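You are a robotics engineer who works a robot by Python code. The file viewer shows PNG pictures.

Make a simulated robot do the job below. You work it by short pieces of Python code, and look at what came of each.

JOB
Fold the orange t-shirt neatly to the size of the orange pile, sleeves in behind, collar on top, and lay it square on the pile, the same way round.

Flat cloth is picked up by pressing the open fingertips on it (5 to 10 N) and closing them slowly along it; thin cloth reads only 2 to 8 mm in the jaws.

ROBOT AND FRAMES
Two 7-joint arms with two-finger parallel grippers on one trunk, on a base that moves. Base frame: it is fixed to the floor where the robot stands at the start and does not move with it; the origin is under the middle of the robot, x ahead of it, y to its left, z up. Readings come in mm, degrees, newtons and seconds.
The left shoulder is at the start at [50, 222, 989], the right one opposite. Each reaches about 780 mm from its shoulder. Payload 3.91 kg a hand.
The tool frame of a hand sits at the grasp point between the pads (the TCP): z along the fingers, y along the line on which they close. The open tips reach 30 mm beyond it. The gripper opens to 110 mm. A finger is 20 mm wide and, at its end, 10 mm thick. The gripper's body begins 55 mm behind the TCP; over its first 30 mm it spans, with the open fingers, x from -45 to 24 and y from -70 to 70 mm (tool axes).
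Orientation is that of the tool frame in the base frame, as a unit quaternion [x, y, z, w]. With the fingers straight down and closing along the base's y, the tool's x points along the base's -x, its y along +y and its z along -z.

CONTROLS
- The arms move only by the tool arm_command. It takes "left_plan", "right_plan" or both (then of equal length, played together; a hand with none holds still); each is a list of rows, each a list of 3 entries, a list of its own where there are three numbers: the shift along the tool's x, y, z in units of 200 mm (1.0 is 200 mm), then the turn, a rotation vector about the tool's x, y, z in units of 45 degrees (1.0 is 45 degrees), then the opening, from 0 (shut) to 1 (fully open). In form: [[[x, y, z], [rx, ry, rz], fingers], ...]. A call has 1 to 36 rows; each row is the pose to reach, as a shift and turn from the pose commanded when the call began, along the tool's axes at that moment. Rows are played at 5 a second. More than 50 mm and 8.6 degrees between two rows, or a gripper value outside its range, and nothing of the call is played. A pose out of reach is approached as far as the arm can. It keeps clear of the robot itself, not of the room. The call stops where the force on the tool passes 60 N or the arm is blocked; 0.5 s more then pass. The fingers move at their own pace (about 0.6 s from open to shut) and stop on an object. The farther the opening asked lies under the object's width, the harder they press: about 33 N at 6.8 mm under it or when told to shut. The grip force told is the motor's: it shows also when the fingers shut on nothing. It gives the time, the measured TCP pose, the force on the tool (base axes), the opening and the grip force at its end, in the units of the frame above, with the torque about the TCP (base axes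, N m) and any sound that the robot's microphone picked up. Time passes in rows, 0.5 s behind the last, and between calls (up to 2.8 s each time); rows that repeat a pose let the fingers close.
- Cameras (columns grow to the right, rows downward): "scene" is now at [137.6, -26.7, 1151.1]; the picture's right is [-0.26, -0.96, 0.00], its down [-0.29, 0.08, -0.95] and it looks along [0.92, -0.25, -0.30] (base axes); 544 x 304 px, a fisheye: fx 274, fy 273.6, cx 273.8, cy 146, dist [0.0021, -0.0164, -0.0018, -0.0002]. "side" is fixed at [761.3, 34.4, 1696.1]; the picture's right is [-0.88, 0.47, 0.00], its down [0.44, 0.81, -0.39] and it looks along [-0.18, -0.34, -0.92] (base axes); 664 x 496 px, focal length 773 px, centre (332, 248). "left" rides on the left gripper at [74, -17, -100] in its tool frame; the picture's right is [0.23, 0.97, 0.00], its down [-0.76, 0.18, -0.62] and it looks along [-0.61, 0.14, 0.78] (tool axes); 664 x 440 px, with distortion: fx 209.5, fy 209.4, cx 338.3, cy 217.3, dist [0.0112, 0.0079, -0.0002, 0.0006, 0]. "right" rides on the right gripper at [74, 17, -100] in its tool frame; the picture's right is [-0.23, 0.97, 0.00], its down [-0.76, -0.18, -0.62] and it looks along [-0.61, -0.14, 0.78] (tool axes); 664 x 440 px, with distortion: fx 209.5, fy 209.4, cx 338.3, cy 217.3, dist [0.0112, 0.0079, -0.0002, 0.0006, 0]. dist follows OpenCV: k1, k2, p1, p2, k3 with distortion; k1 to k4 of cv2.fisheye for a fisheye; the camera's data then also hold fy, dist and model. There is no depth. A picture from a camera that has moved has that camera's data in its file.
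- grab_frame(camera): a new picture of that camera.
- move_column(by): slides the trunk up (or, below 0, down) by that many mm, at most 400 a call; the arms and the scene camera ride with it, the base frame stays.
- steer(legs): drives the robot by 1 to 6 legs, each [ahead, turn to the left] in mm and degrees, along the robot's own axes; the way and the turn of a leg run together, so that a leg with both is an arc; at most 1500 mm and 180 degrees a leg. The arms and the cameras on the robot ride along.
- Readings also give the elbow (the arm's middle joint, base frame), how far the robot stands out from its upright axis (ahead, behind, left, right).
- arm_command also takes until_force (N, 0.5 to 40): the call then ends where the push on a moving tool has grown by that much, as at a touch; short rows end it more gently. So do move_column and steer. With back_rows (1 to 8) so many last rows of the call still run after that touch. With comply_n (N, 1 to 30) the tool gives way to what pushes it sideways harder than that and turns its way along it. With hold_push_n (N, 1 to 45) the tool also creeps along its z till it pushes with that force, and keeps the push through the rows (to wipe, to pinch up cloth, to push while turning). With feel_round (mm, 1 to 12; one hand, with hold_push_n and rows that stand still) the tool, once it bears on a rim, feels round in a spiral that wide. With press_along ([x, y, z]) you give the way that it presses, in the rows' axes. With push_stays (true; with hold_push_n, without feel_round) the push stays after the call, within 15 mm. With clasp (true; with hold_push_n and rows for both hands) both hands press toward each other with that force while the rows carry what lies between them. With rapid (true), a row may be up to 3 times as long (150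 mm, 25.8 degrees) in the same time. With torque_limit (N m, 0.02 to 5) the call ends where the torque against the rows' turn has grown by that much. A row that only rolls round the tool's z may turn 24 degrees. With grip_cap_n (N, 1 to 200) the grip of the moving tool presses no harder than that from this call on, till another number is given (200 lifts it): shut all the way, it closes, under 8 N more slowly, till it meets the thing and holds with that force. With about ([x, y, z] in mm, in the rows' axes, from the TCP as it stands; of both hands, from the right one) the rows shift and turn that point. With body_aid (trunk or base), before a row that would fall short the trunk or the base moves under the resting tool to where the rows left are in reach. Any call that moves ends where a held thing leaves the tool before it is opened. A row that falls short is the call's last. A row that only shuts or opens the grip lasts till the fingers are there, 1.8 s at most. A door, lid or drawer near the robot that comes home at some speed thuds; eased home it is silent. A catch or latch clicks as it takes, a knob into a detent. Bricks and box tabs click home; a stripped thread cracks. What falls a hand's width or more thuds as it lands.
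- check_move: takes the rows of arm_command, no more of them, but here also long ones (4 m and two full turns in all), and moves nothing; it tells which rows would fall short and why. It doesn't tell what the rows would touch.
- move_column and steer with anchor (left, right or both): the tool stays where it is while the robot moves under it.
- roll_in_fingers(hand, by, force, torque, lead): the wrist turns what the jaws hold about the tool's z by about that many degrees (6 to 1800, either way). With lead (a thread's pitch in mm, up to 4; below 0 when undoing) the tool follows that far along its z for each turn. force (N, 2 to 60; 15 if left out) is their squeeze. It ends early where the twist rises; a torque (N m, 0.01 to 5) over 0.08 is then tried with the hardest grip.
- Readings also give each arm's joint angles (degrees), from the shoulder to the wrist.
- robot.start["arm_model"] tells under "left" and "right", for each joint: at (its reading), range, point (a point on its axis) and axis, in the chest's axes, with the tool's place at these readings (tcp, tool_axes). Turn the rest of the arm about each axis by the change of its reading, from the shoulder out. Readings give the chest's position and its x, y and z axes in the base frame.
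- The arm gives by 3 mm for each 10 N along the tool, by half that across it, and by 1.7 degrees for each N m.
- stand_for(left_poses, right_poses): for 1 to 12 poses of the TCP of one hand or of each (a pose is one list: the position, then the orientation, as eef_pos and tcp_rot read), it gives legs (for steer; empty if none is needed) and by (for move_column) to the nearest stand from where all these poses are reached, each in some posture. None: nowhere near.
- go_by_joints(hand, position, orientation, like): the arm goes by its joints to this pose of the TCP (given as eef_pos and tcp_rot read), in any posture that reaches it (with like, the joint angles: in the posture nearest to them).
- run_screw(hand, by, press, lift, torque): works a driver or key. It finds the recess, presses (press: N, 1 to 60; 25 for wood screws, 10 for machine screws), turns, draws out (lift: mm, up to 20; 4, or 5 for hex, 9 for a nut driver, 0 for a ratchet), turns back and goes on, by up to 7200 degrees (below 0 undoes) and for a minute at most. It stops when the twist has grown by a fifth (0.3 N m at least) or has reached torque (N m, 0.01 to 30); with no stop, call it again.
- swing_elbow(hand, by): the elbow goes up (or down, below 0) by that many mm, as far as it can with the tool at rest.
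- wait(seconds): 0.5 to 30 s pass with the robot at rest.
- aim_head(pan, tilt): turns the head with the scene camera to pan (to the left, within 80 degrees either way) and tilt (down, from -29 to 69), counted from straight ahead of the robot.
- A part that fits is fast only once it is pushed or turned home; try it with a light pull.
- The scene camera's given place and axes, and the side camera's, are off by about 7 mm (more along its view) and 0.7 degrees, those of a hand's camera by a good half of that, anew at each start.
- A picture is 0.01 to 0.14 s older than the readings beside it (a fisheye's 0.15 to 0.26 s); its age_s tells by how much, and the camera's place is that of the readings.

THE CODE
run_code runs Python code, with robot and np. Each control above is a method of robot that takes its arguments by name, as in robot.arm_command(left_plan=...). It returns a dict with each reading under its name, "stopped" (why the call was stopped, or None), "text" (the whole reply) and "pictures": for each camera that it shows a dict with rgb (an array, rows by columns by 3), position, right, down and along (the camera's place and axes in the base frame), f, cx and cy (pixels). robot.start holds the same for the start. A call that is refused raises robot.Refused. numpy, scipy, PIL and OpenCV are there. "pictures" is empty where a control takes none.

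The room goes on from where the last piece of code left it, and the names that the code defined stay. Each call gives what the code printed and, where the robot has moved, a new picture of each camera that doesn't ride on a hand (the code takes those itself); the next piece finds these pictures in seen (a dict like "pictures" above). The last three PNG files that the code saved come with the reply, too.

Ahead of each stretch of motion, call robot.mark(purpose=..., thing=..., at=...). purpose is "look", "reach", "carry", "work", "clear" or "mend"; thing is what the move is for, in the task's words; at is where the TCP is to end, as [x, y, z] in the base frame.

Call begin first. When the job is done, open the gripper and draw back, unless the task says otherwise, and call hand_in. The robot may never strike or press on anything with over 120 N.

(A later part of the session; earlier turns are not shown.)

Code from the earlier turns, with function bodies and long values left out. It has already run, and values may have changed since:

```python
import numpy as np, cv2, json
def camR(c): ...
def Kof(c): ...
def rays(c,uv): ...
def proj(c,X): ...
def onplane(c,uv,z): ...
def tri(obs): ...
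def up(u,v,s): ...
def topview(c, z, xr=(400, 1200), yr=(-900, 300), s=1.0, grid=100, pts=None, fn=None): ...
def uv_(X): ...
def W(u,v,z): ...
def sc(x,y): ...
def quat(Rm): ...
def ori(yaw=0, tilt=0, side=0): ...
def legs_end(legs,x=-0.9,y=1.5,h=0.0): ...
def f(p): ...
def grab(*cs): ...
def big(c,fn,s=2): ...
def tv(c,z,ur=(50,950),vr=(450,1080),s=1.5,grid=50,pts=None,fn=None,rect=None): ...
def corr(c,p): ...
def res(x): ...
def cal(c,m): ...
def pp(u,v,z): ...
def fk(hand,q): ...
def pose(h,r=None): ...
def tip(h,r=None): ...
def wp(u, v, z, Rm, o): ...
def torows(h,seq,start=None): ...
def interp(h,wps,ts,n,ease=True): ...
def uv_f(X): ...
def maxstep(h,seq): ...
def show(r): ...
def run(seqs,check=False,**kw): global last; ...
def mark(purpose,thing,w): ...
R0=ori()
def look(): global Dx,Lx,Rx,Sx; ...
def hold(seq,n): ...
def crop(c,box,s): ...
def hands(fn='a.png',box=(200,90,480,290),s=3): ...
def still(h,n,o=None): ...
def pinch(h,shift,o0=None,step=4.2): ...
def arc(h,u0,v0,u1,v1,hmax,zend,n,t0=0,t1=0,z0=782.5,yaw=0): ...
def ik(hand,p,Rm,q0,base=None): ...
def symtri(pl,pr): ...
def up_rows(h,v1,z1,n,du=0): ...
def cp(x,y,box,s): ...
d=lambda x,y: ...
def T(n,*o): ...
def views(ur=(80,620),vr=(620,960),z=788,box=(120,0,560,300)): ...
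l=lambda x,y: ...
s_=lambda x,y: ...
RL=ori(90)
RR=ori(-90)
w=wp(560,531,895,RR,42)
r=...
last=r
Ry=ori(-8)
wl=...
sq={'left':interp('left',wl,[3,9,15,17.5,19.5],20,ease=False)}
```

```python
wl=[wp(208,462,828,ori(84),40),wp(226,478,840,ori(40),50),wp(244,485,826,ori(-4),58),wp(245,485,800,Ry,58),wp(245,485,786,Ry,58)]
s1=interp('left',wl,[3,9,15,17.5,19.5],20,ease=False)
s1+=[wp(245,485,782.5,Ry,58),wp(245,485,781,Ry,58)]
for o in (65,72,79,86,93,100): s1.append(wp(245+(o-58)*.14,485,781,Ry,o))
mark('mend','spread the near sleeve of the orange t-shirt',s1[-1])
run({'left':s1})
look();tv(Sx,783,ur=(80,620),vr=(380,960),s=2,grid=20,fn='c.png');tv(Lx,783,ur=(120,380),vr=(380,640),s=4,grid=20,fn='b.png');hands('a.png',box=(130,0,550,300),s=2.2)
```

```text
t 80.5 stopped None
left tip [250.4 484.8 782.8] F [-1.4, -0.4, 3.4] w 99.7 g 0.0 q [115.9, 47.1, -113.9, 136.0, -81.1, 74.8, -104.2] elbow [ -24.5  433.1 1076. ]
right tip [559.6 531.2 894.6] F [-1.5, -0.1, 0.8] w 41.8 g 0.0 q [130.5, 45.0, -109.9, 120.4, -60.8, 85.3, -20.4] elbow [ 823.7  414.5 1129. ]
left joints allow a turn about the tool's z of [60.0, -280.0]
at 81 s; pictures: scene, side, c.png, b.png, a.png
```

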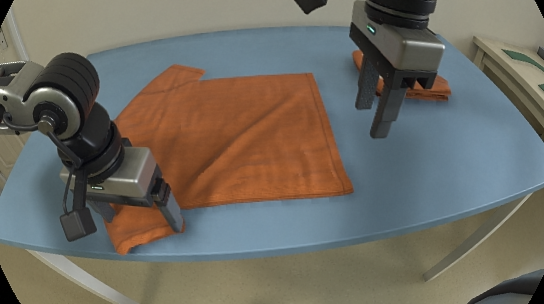

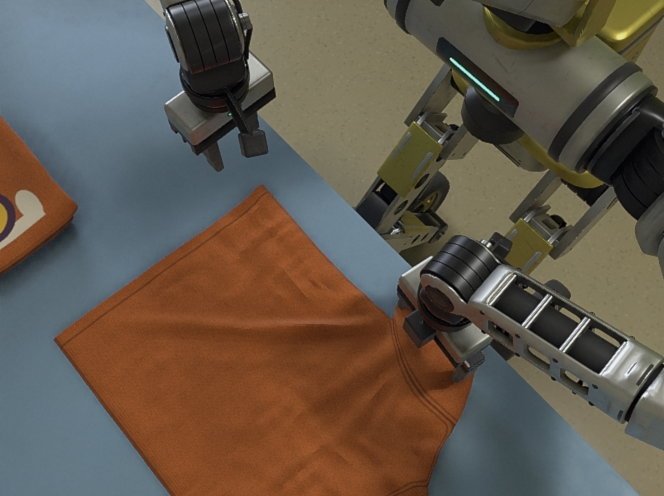

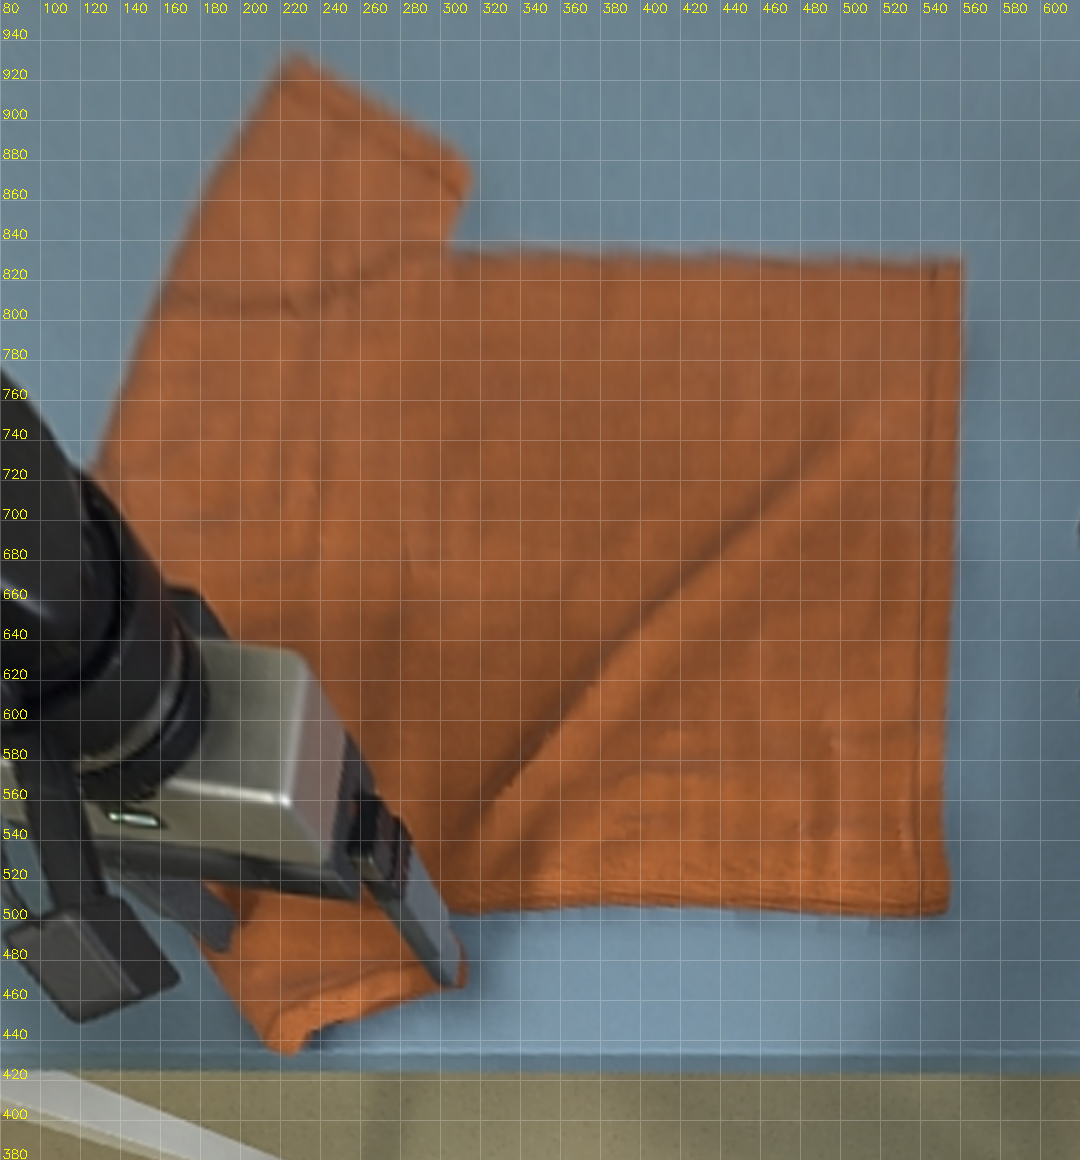

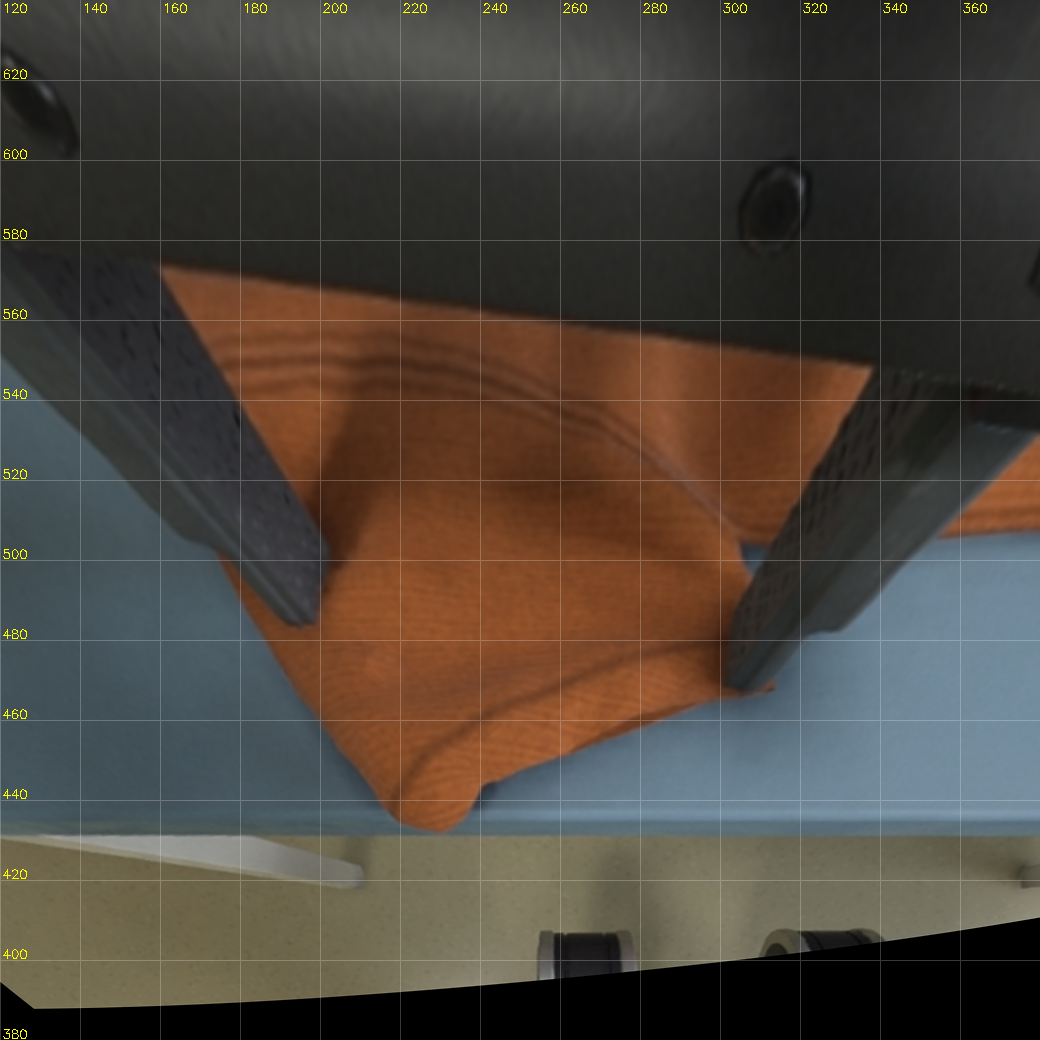

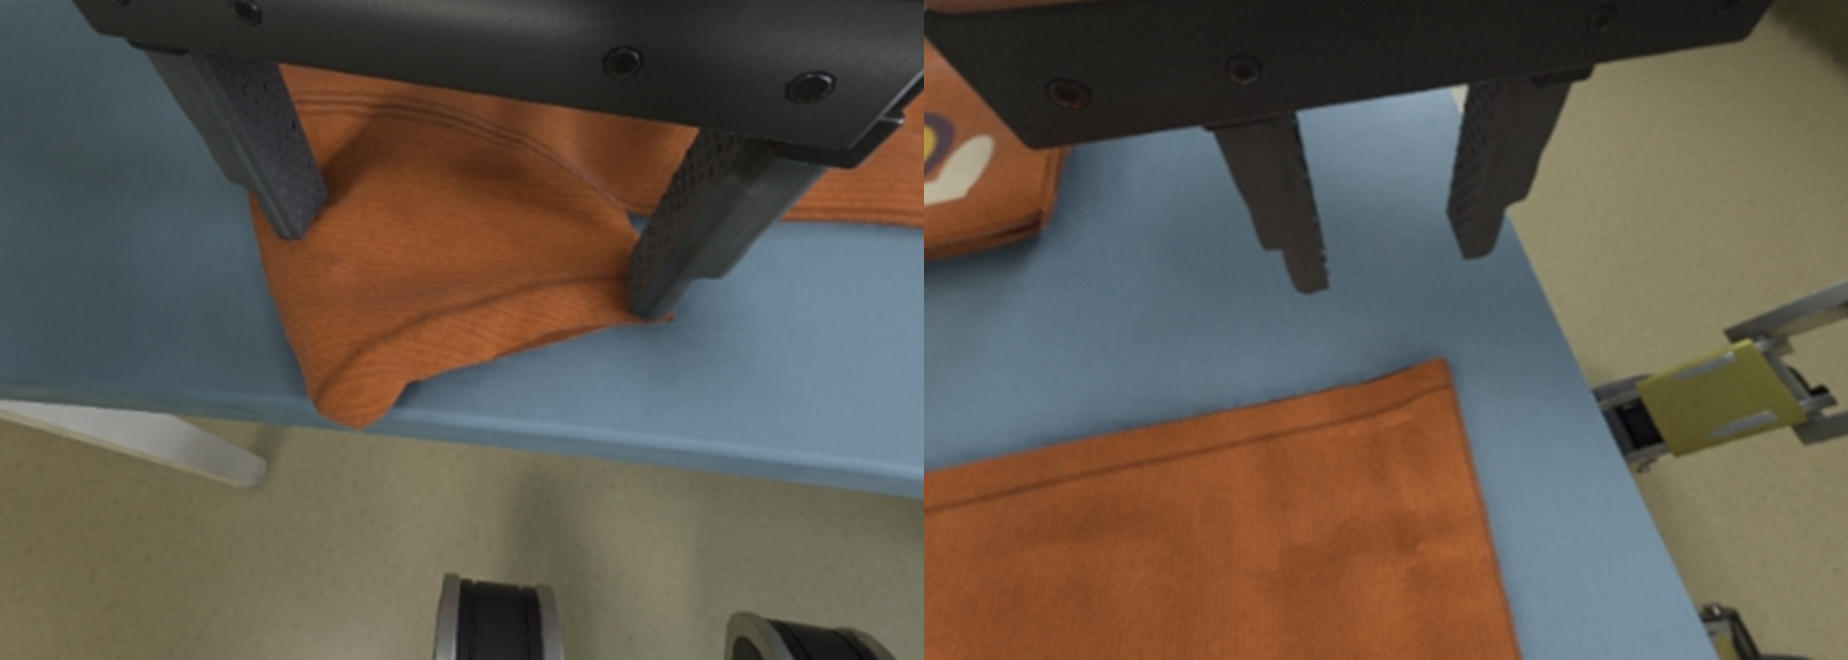

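```python
tv(Rx,783,ur=(440,620),vr=(460,620),s=4,grid=10,fn='c.png')
wr=[wp(546,528,830,RR,32),wp(542,528,795,RR,30),wp(542,528,785,RR,30)]
s1=interp('right',wr,[2.5,4.2,5.2],6,ease=False)+[wp(542,528,782,RR,30),wp(542,528,780.5,RR,30),wp(545,527,780.5,RR,30),wp(549,526,780.5,RR,30),wp(553,525,780.5,RR,30)]
run({'right':s1},check=True)
mark('reach','near hem corner of the orange t-shirt',s1[-1])
run({'right':s1})
look();tv(Dx,783,ur=(80,620),vr=(420,880),s=2,grid=20,fn='b.png');hands('a.png',box=(130,0,550,300),s=2.2)
```

```text
right 11 [24.9  0.1]
every row is in reach
t 83.3 stopped None
left tip [250.5 484.8 782.8] F [-1.1, -0.4, 3.8] w 99.7 g 0.0 q [115.9, 47.1, -113.9, 136.0, -81.1, 74.7, -104.1] elbow [ -23.6  432.9 1075. ]
right tip [552.1 525.8 782.1] F [-0.5, 1.5, 6.5] w 28.9 g 0.3 q [119.1, 42.7, -119.1, 127.4, -78.2, 70.9, -12.5] elbow [ 814.8  446.4 1092. ]
right joints allow a turn about the tool's z of [190.0, -160.0]
at 83 s; pictures: scene, side, c.png, b.png, a.png
```

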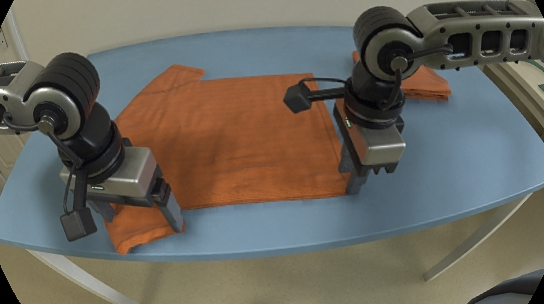

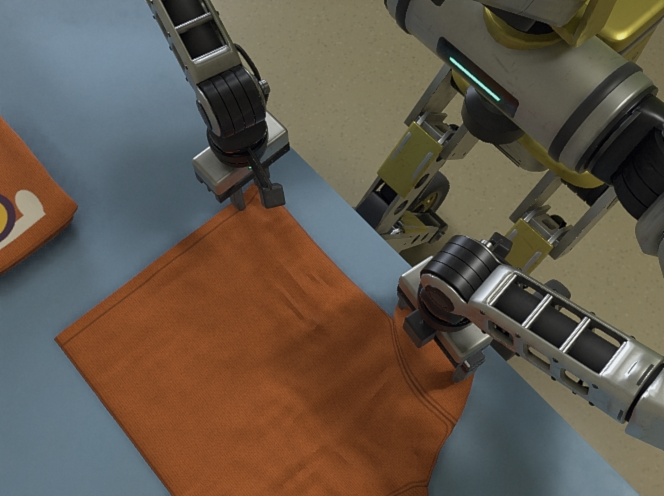

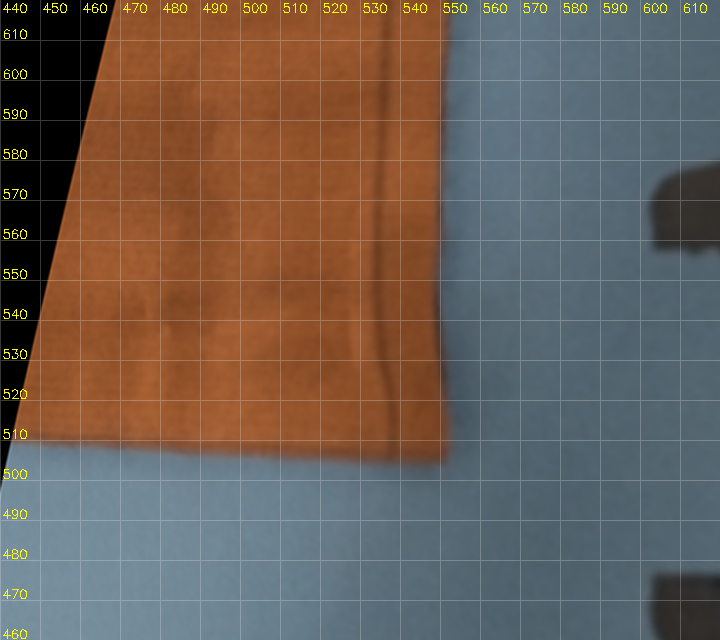

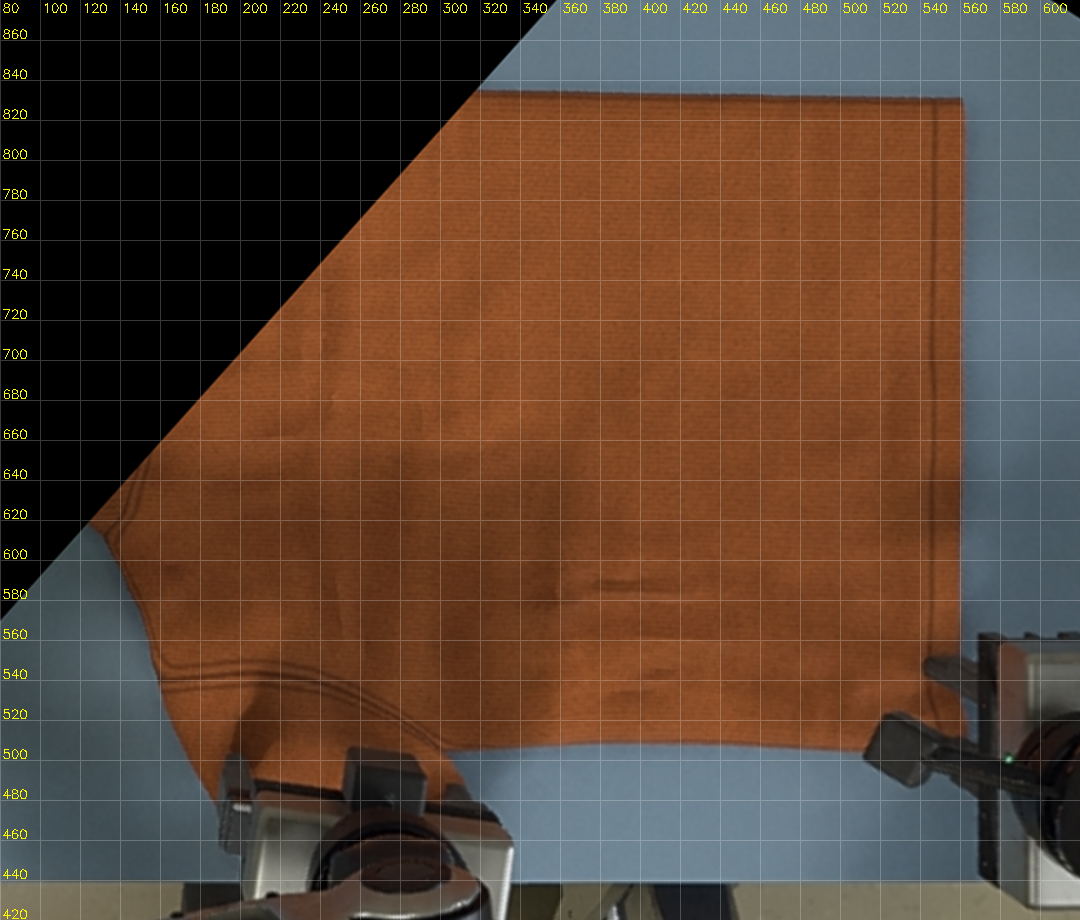

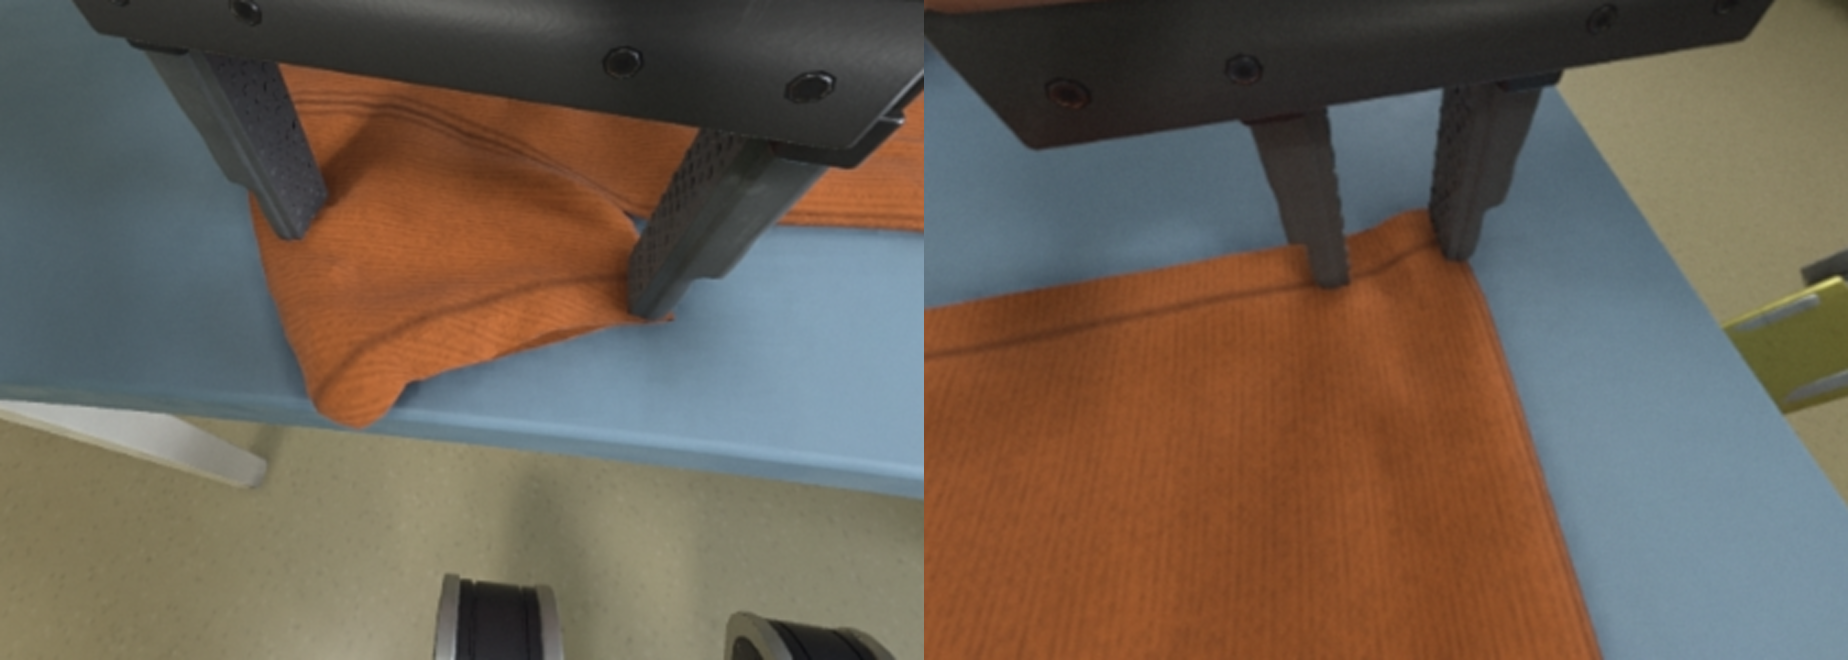

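```python
u0,v0,z0=tip('right')
sr=[wp(u0,v0+min(13,(29-o)/2),z0,RR,o) for o in (25,21,17,13,9,5,0)]
sr+=[wp(u0,v0+13,z0+dz,RR,0) for dz in (0,0,1,2,3,4,5,6)]
wl=[wp(250,485,805,Ry,96),wp(244,477,826,ori(20),75),wp(229,459,822,RL,40)]
sl=interp('left',wl,[1.6,6,15],15,ease=False)
run({'left':sl,'right':sr},check=True)
mark('reach','near sleeve of the orange t-shirt',wp(229,434,783,RL,40))
run({'left':sl,'right':sr})
r=robot.steer(legs=[[-25,0]],anchor='right');last=r;show(r);print(uv_([*r['robot x, y, heading'][:2],0]),r['robot x, y, heading'])
look();tv(Lx,785,ur=(160,340),vr=(390,560),s=5,grid=10,fn='b.png');hands('a.png',box=(200,60,480,290),s=3);tv(Sx,785,ur=(160,340),vr=(390,560),s=5,grid=10,fn='c.png')
```

```text
left 15 [15.7  7.8]
right 15 [2.2 0.4]
every row is in reach
t 86.8 stopped None
left tip [228.8 459.  820.5] F [-0.9, 0.4, 0.3] w 39.7 g 0.1 q [131.2, 52.2, -119.8, 141.0, -70.8, 74.5, -10.6] elbow [ -43.1  389.2 1110. ]
right tip [553.3 538.1 786.6] F [-0.4, -0.5, 1.5] w 2.6 g 7.5 q [118.7, 42.5, -118.5, 124.5, -76.8, 71.9, -14.9] elbow [ 814.   447.6 1092. ]
left joints allow a turn about the tool's z of [160.0, -190.0]
right joints allow a turn about the tool's z of [200.0, -160.0]
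t 88.3 stopped None
left tip [229.1 435.2 820.4] F [-0.4, 0.0, 0.0] w 39.7 g 0.1 q [131.2, 52.1, -119.8, 141.0, -70.8, 74.5, -10.8] elbow [ -42.5  365.4 1111. ]
right tip [553.8 539.3 786.6] F [-0.2, -0.3, 1.4] w 2.6 g 7.3 q [117.2, 41.1, -118.0, 118.8, -76.2, 72.6, -19.0] elbow [ 808.   430.5 1088. ]
[[405.2 168.2   0. ]] [256.5, -356.0, 13.7]
at 88 s; pictures: scene, side, b.png, a.png, c.png
```

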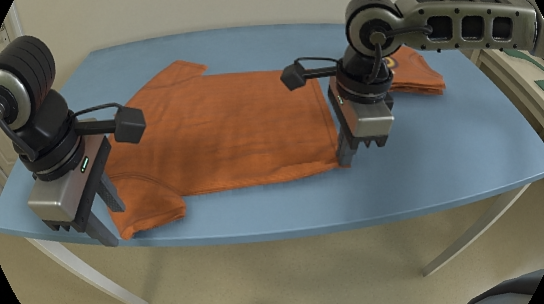

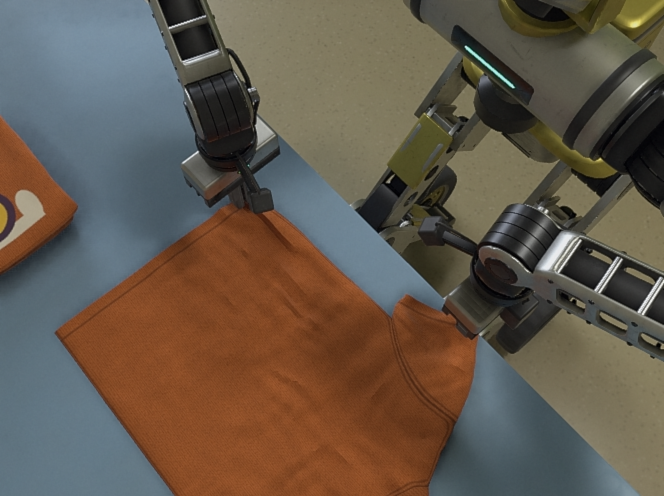

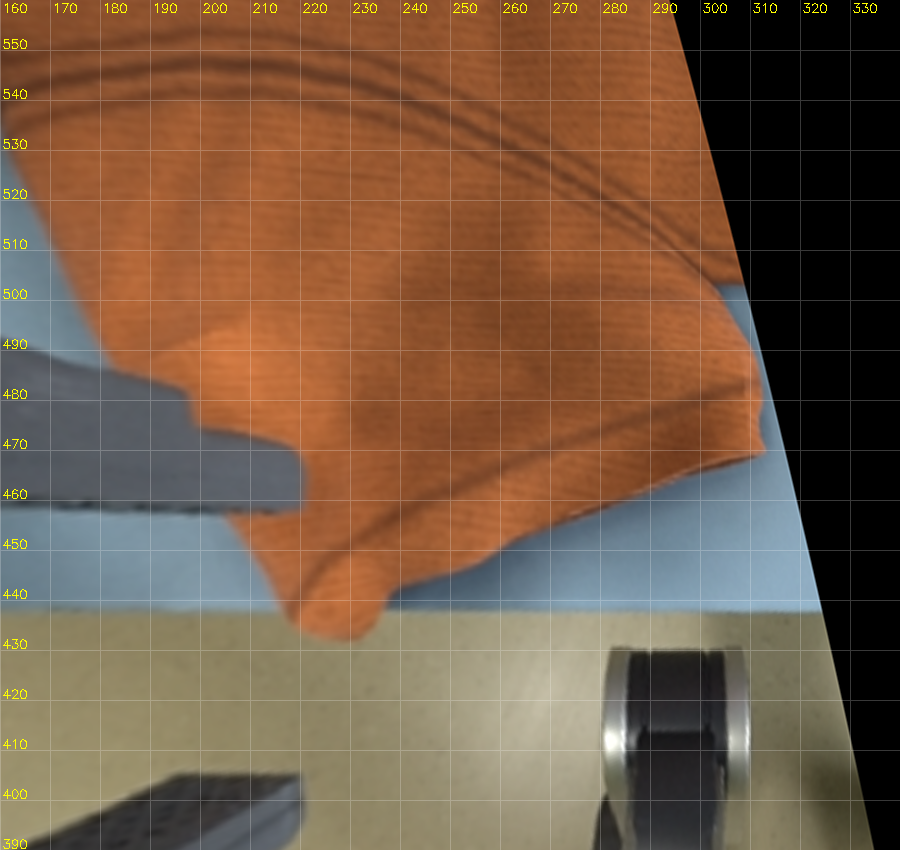

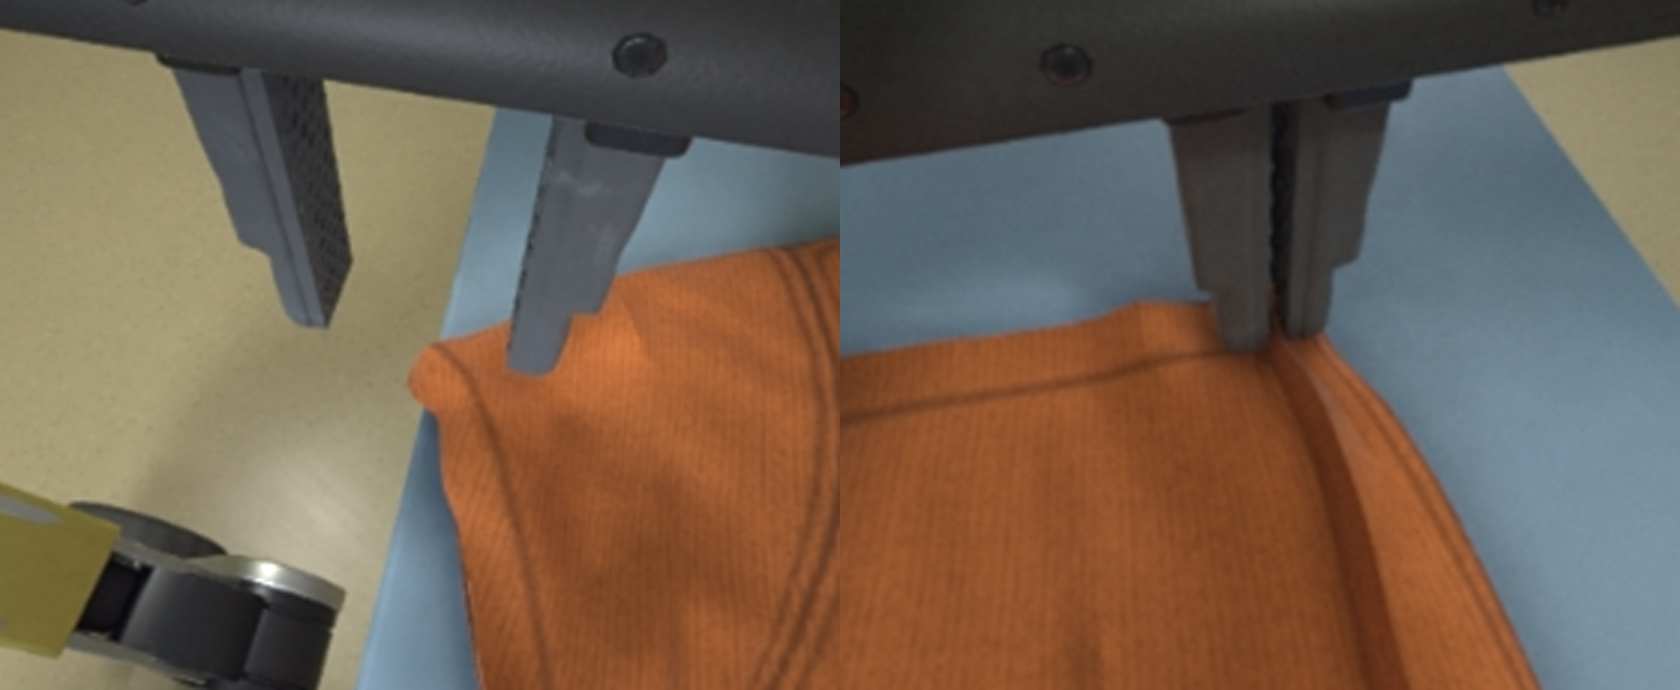

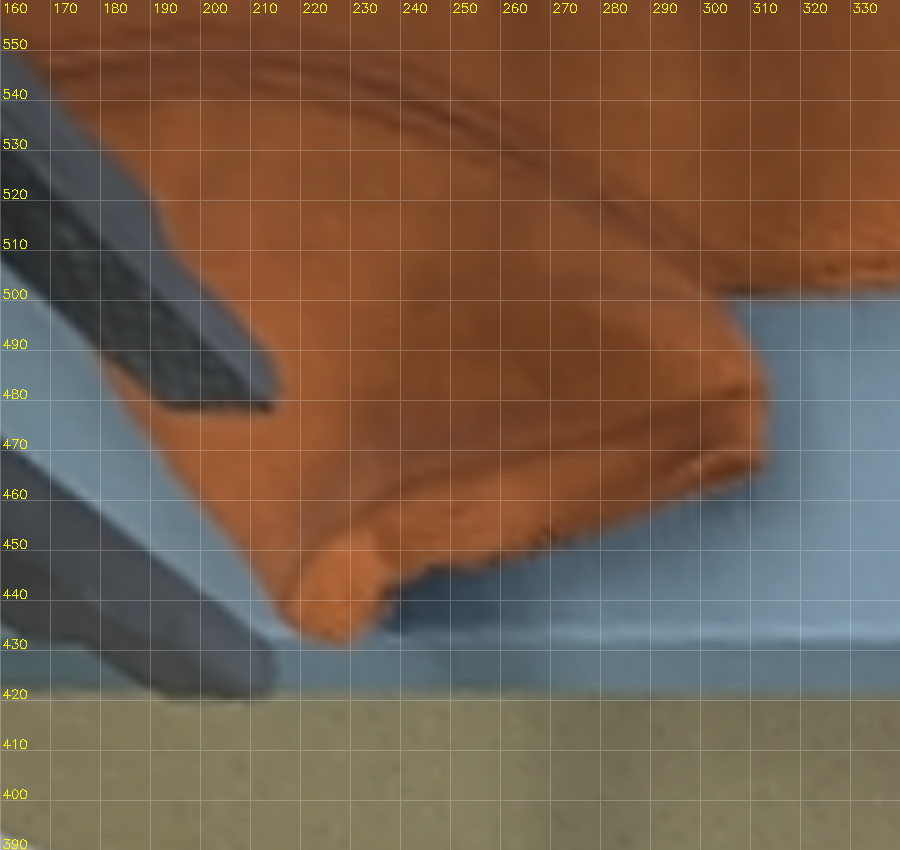

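```python
sl=[wp(228,436,806,RL,38),wp(226,437,792,RL,36),wp(226,437,784,RL,36),wp(226,437,781,RL,36),wp(226,437,781,RL,36)]
sl+=[wp(226,437+min(16.5,(36-o)/2),781,RL,o) for o in (31,26,21,17,13,9,5,0)]+[wp(226,453.5,781.5,RL,0),wp(226,453.5,783,RL,0)]
run({'left':sl},check=True)
mark('work','pinch the near sleeve of the orange t-shirt',sl[-1])
r=run({'left':sl})
look();hands('a.png',box=(200,60,480,290),s=3)
```

```text
left 15 [14.5  0.2]
every row is in reach
t 91.6 stopped None
left tip [226.2 453.  783.3] F [-1.7, -0.1, 1.7] w 2.9 g 8.1 q [124.4, 51.4, -123.3, 138.6, -79.6, 71.0, -11.2] elbow [ -40.8  381.5 1092. ]
right tip [553.8 539.2 786.6] F [0.0, -0.5, 1.6] w 2.6 g 7.2 q [117.2, 41.1, -118.0, 118.8, -76.2, 72.6, -19.0] elbow [ 808.   430.5 1088. ]
left joints allow a turn about the tool's z of [160.0, -190.0]
at 92 s; pictures: scene, side, a.png
```

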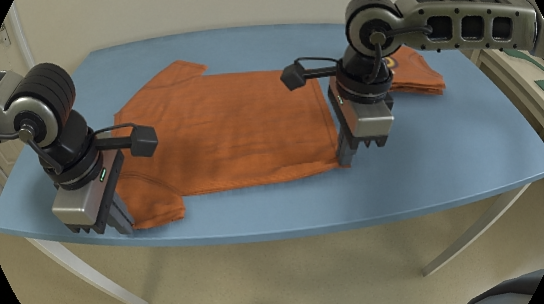

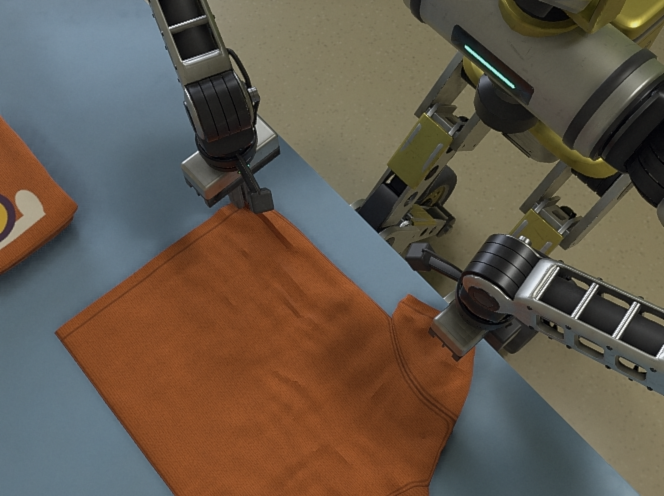

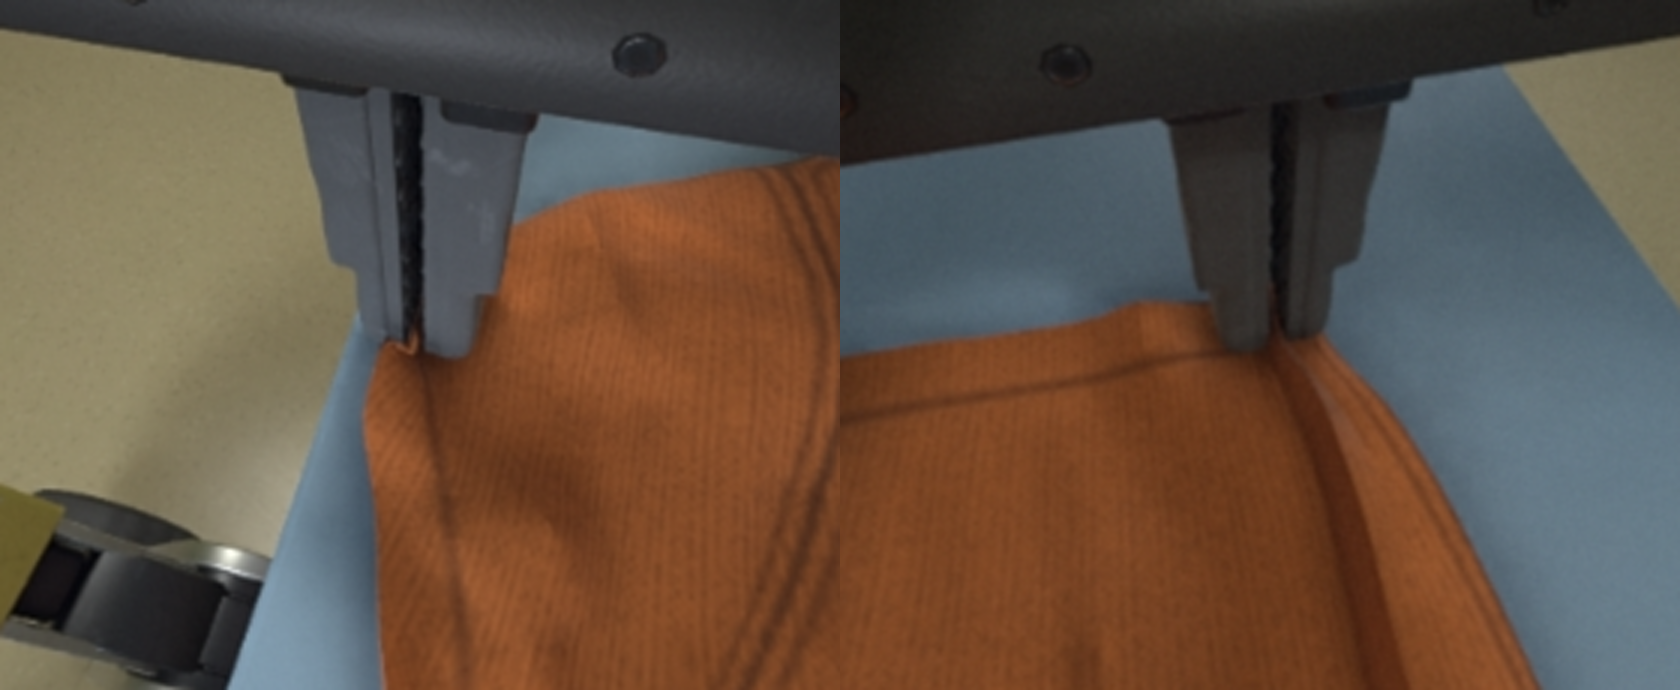

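```python
wl=[wp(226,470,832,ori(90,-5),0),wp(226,515,876,ori(90,-12),0),wp(226,575,893,ori(90,-22),0)]
wr=[wp(553,543,801,ori(-90,-5),0),wp(553,555,812,ori(-90,-12),0),wp(553,571,816,ori(-90,-22),0)]
sq={'left':interp('left',wl,[1,2.1,3.2],10),'right':interp('right',wr,[1,2.1,3.2],10)}
run(sq,check=True)
mark('work','fold the near side of the orange t-shirt in',wp(226,690,805,ori(90,-45),0))
run(sq)
look();hands('a.png',box=(130,0,550,300),s=2.2)
if min(last['left_width'],last['right_width'])>1.8:
    r=robot.steer(legs=[[122,0]],anchor='both');last=r;show(r);print(uv_([*r['robot x, y, heading'][:2],0]),r['robot x, y, heading'])
    wl=[wp(226,632,872,ori(90,-34),0),wp(226,668,835,ori(90,-42),0),wp(226,682,812,ori(90,-45),0)]
    wr=[wp(553,585,814,ori(-90,-34),0),wp(553,595,808,ori(-90,-42),0),wp(553,599,803,ori(-90,-45),0)]
    sq={'left':interp('left',wl,[1.2,2.3,3],9),'right':interp('right',wr,[1.2,2.3,3],9)}
    run(sq,check=True)
look();big(Sx,'b.png',3)
```

```text
left 10 [25.1  3.2]
right 10 [7.2 3.2]
every row is in reach
t 94.2 stopped None
left tip [226.1 575.6 892.5] F [-0.1, -1.1, -0.4] w 2.8 g 7.7 q [119.8, 32.3, -115.1, 84.1, -48.8, 101.2, -44.2] elbow [  37.2  442.2 1112. ]
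right tip [552.9 570.8 816.1] F [-0.4, -0.7, 0.1] w 2.6 g 7.1 q [110.2, 31.5, -113.5, 89.1, -55.1, 92.0, -39.0] elbow [ 765.8  465.1 1073. ]
left joints allow a turn about the tool's z of [130.0, -230.0]
right joints allow a turn about the tool's z of [230.0, -140.0]
t 97.5 stopped None
left tip [227.7 575.5 892.7] F [1.2, 0.8, 0.9] w 2.8 g 7.7 q [129.4, 45.4, -115.3, 115.9, -44.5, 93.6, -28.0] elbow [ -17.6  510.6 1124. ]
right tip [554.  569.5 815.9] F [0.1, -1.1, 0.8] w 2.6 g 7.2 q [116.3, 42.8, -113.8, 120.4, -55.0, 83.7, -21.5] elbow [ 814.6  546.1 1084. ]
[[404.3 284.2   0. ]] [369.2, -328.5, 13.4]
left 9 [22.   3.8]
right 9 [6.6 3.9]
every row is in reach
at 98 s; pictures: scene, side, a.png, b.png
```

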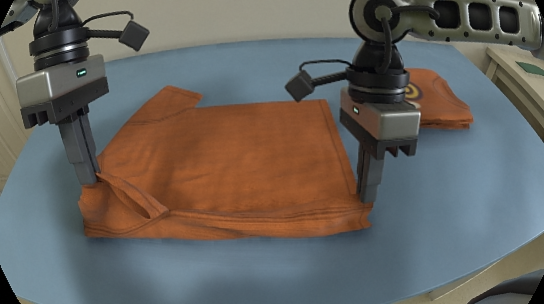

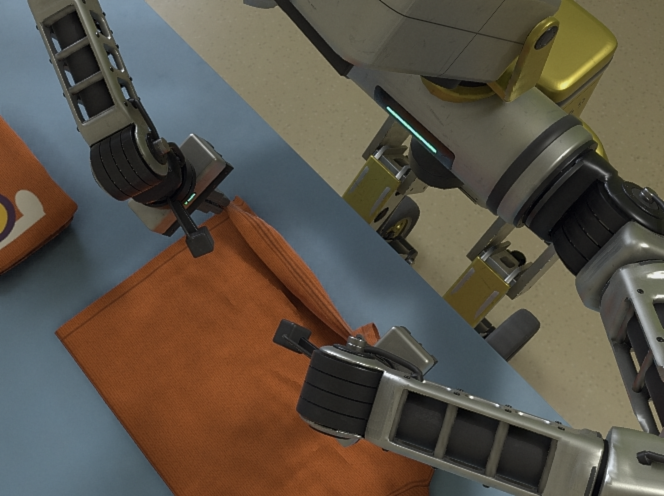

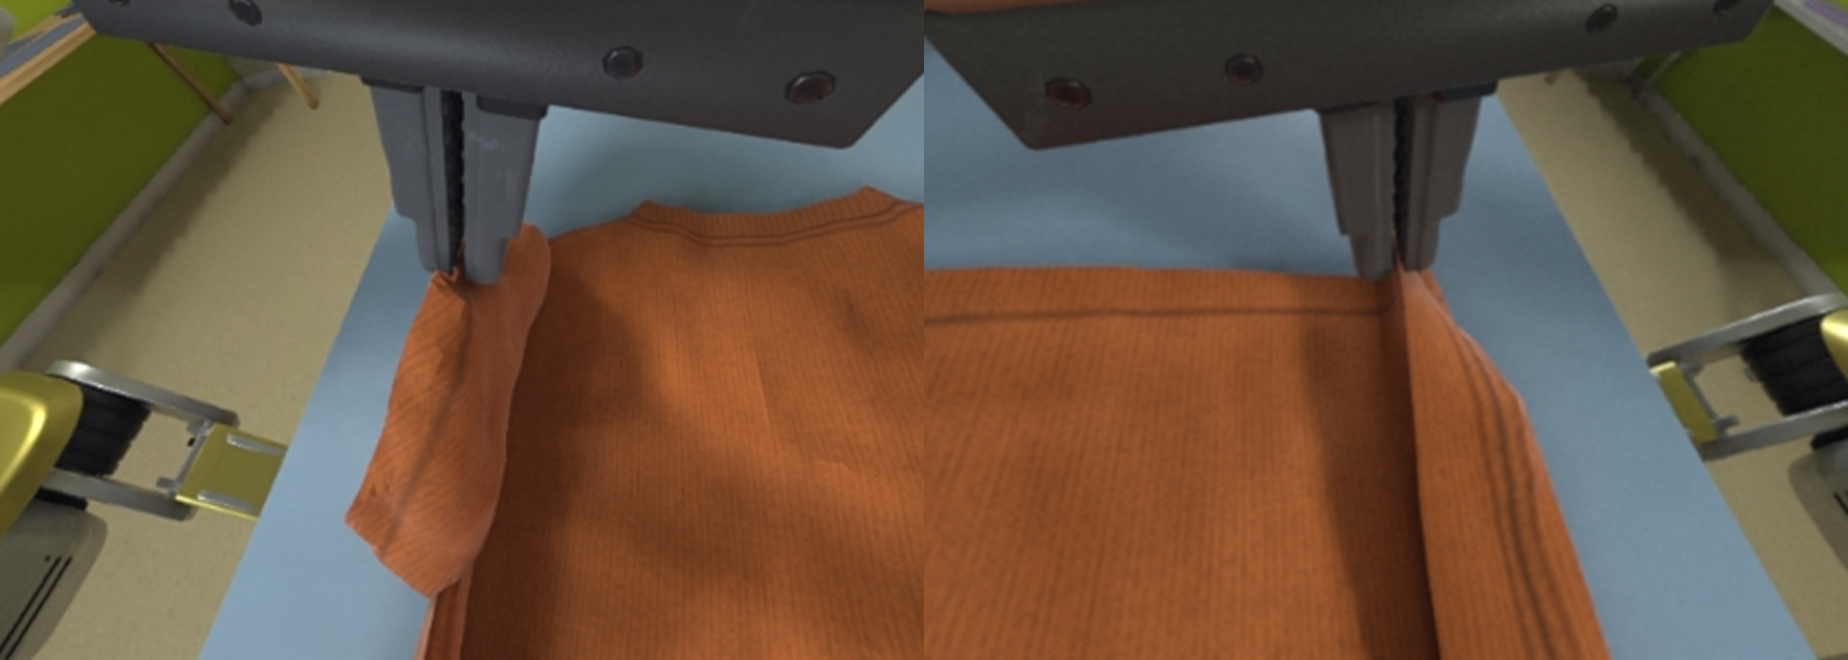

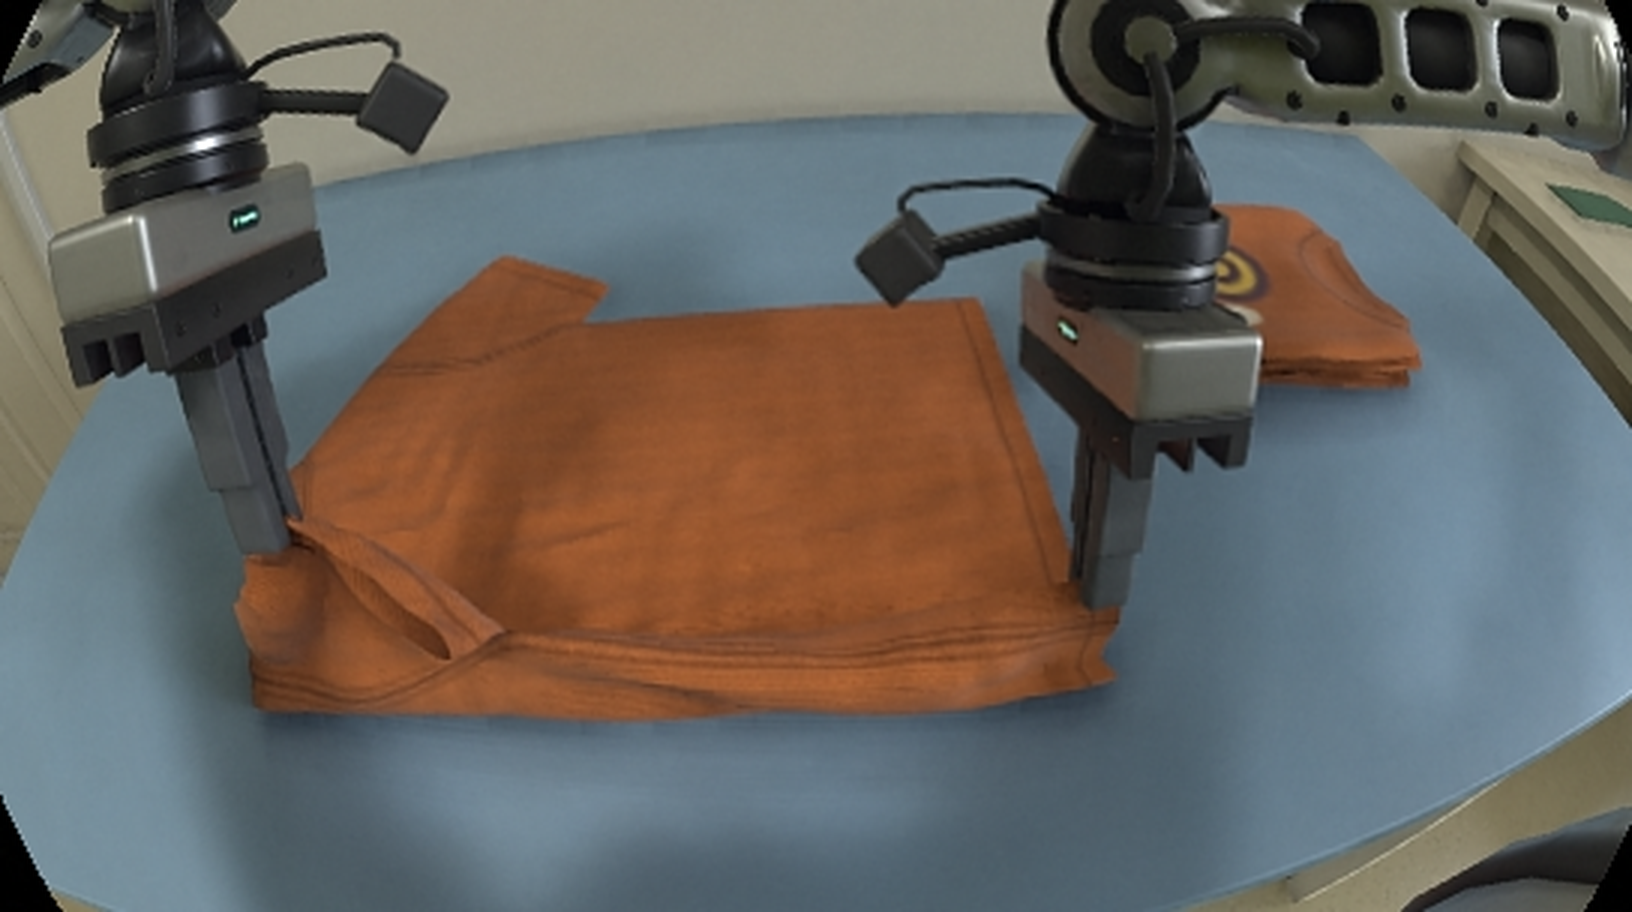

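```python
wl=[wp(227,628,874,ori(90,-34),0),wp(227,660,840,ori(90,-42),0),wp(227,672,820,ori(90,-46),0)]
wr=[wp(553,584,815,ori(-90,-34),0),wp(553,593,810,ori(-90,-43),0),wp(553,597,807,ori(-90,-48),0)]
sq={'left':interp('left',wl,[1.2,2.3,3],9),'right':interp('right',wr,[1.2,2.3,3],9)}
run(sq,check=True)
mark('work','fold the near side of the orange t-shirt in',wl[-1])
run(sq)
views(vr=(520,860))
```

```text
left 9 [20.2  3.8]
right 9 [6.2 4. ]
every row is in reach
t 100.0 stopped None
left tip [226.7 671.6 819.7] F [-0.1, 0.7, 0.6] w 2.8 g 7.6 q [105.0, 26.0, -119.8, 72.0, -40.9, 109.1, -50.2] elbow [  66.5  601.8 1051. ]
right tip [553.1 596.2 806.9] F [-1.1, -1.1, -0.8] w 2.6 g 7.1 q [102.8, 32.9, -114.4, 93.2, -40.8, 100.5, -36.2] elbow [ 772.7  590.9 1039. ]
left joints allow a turn about the tool's z of [120.0, -230.0]
right joints allow a turn about the tool's z of [230.0, -150.0]
at 100 s; pictures: scene, side, a.png, b.png, c.png
```

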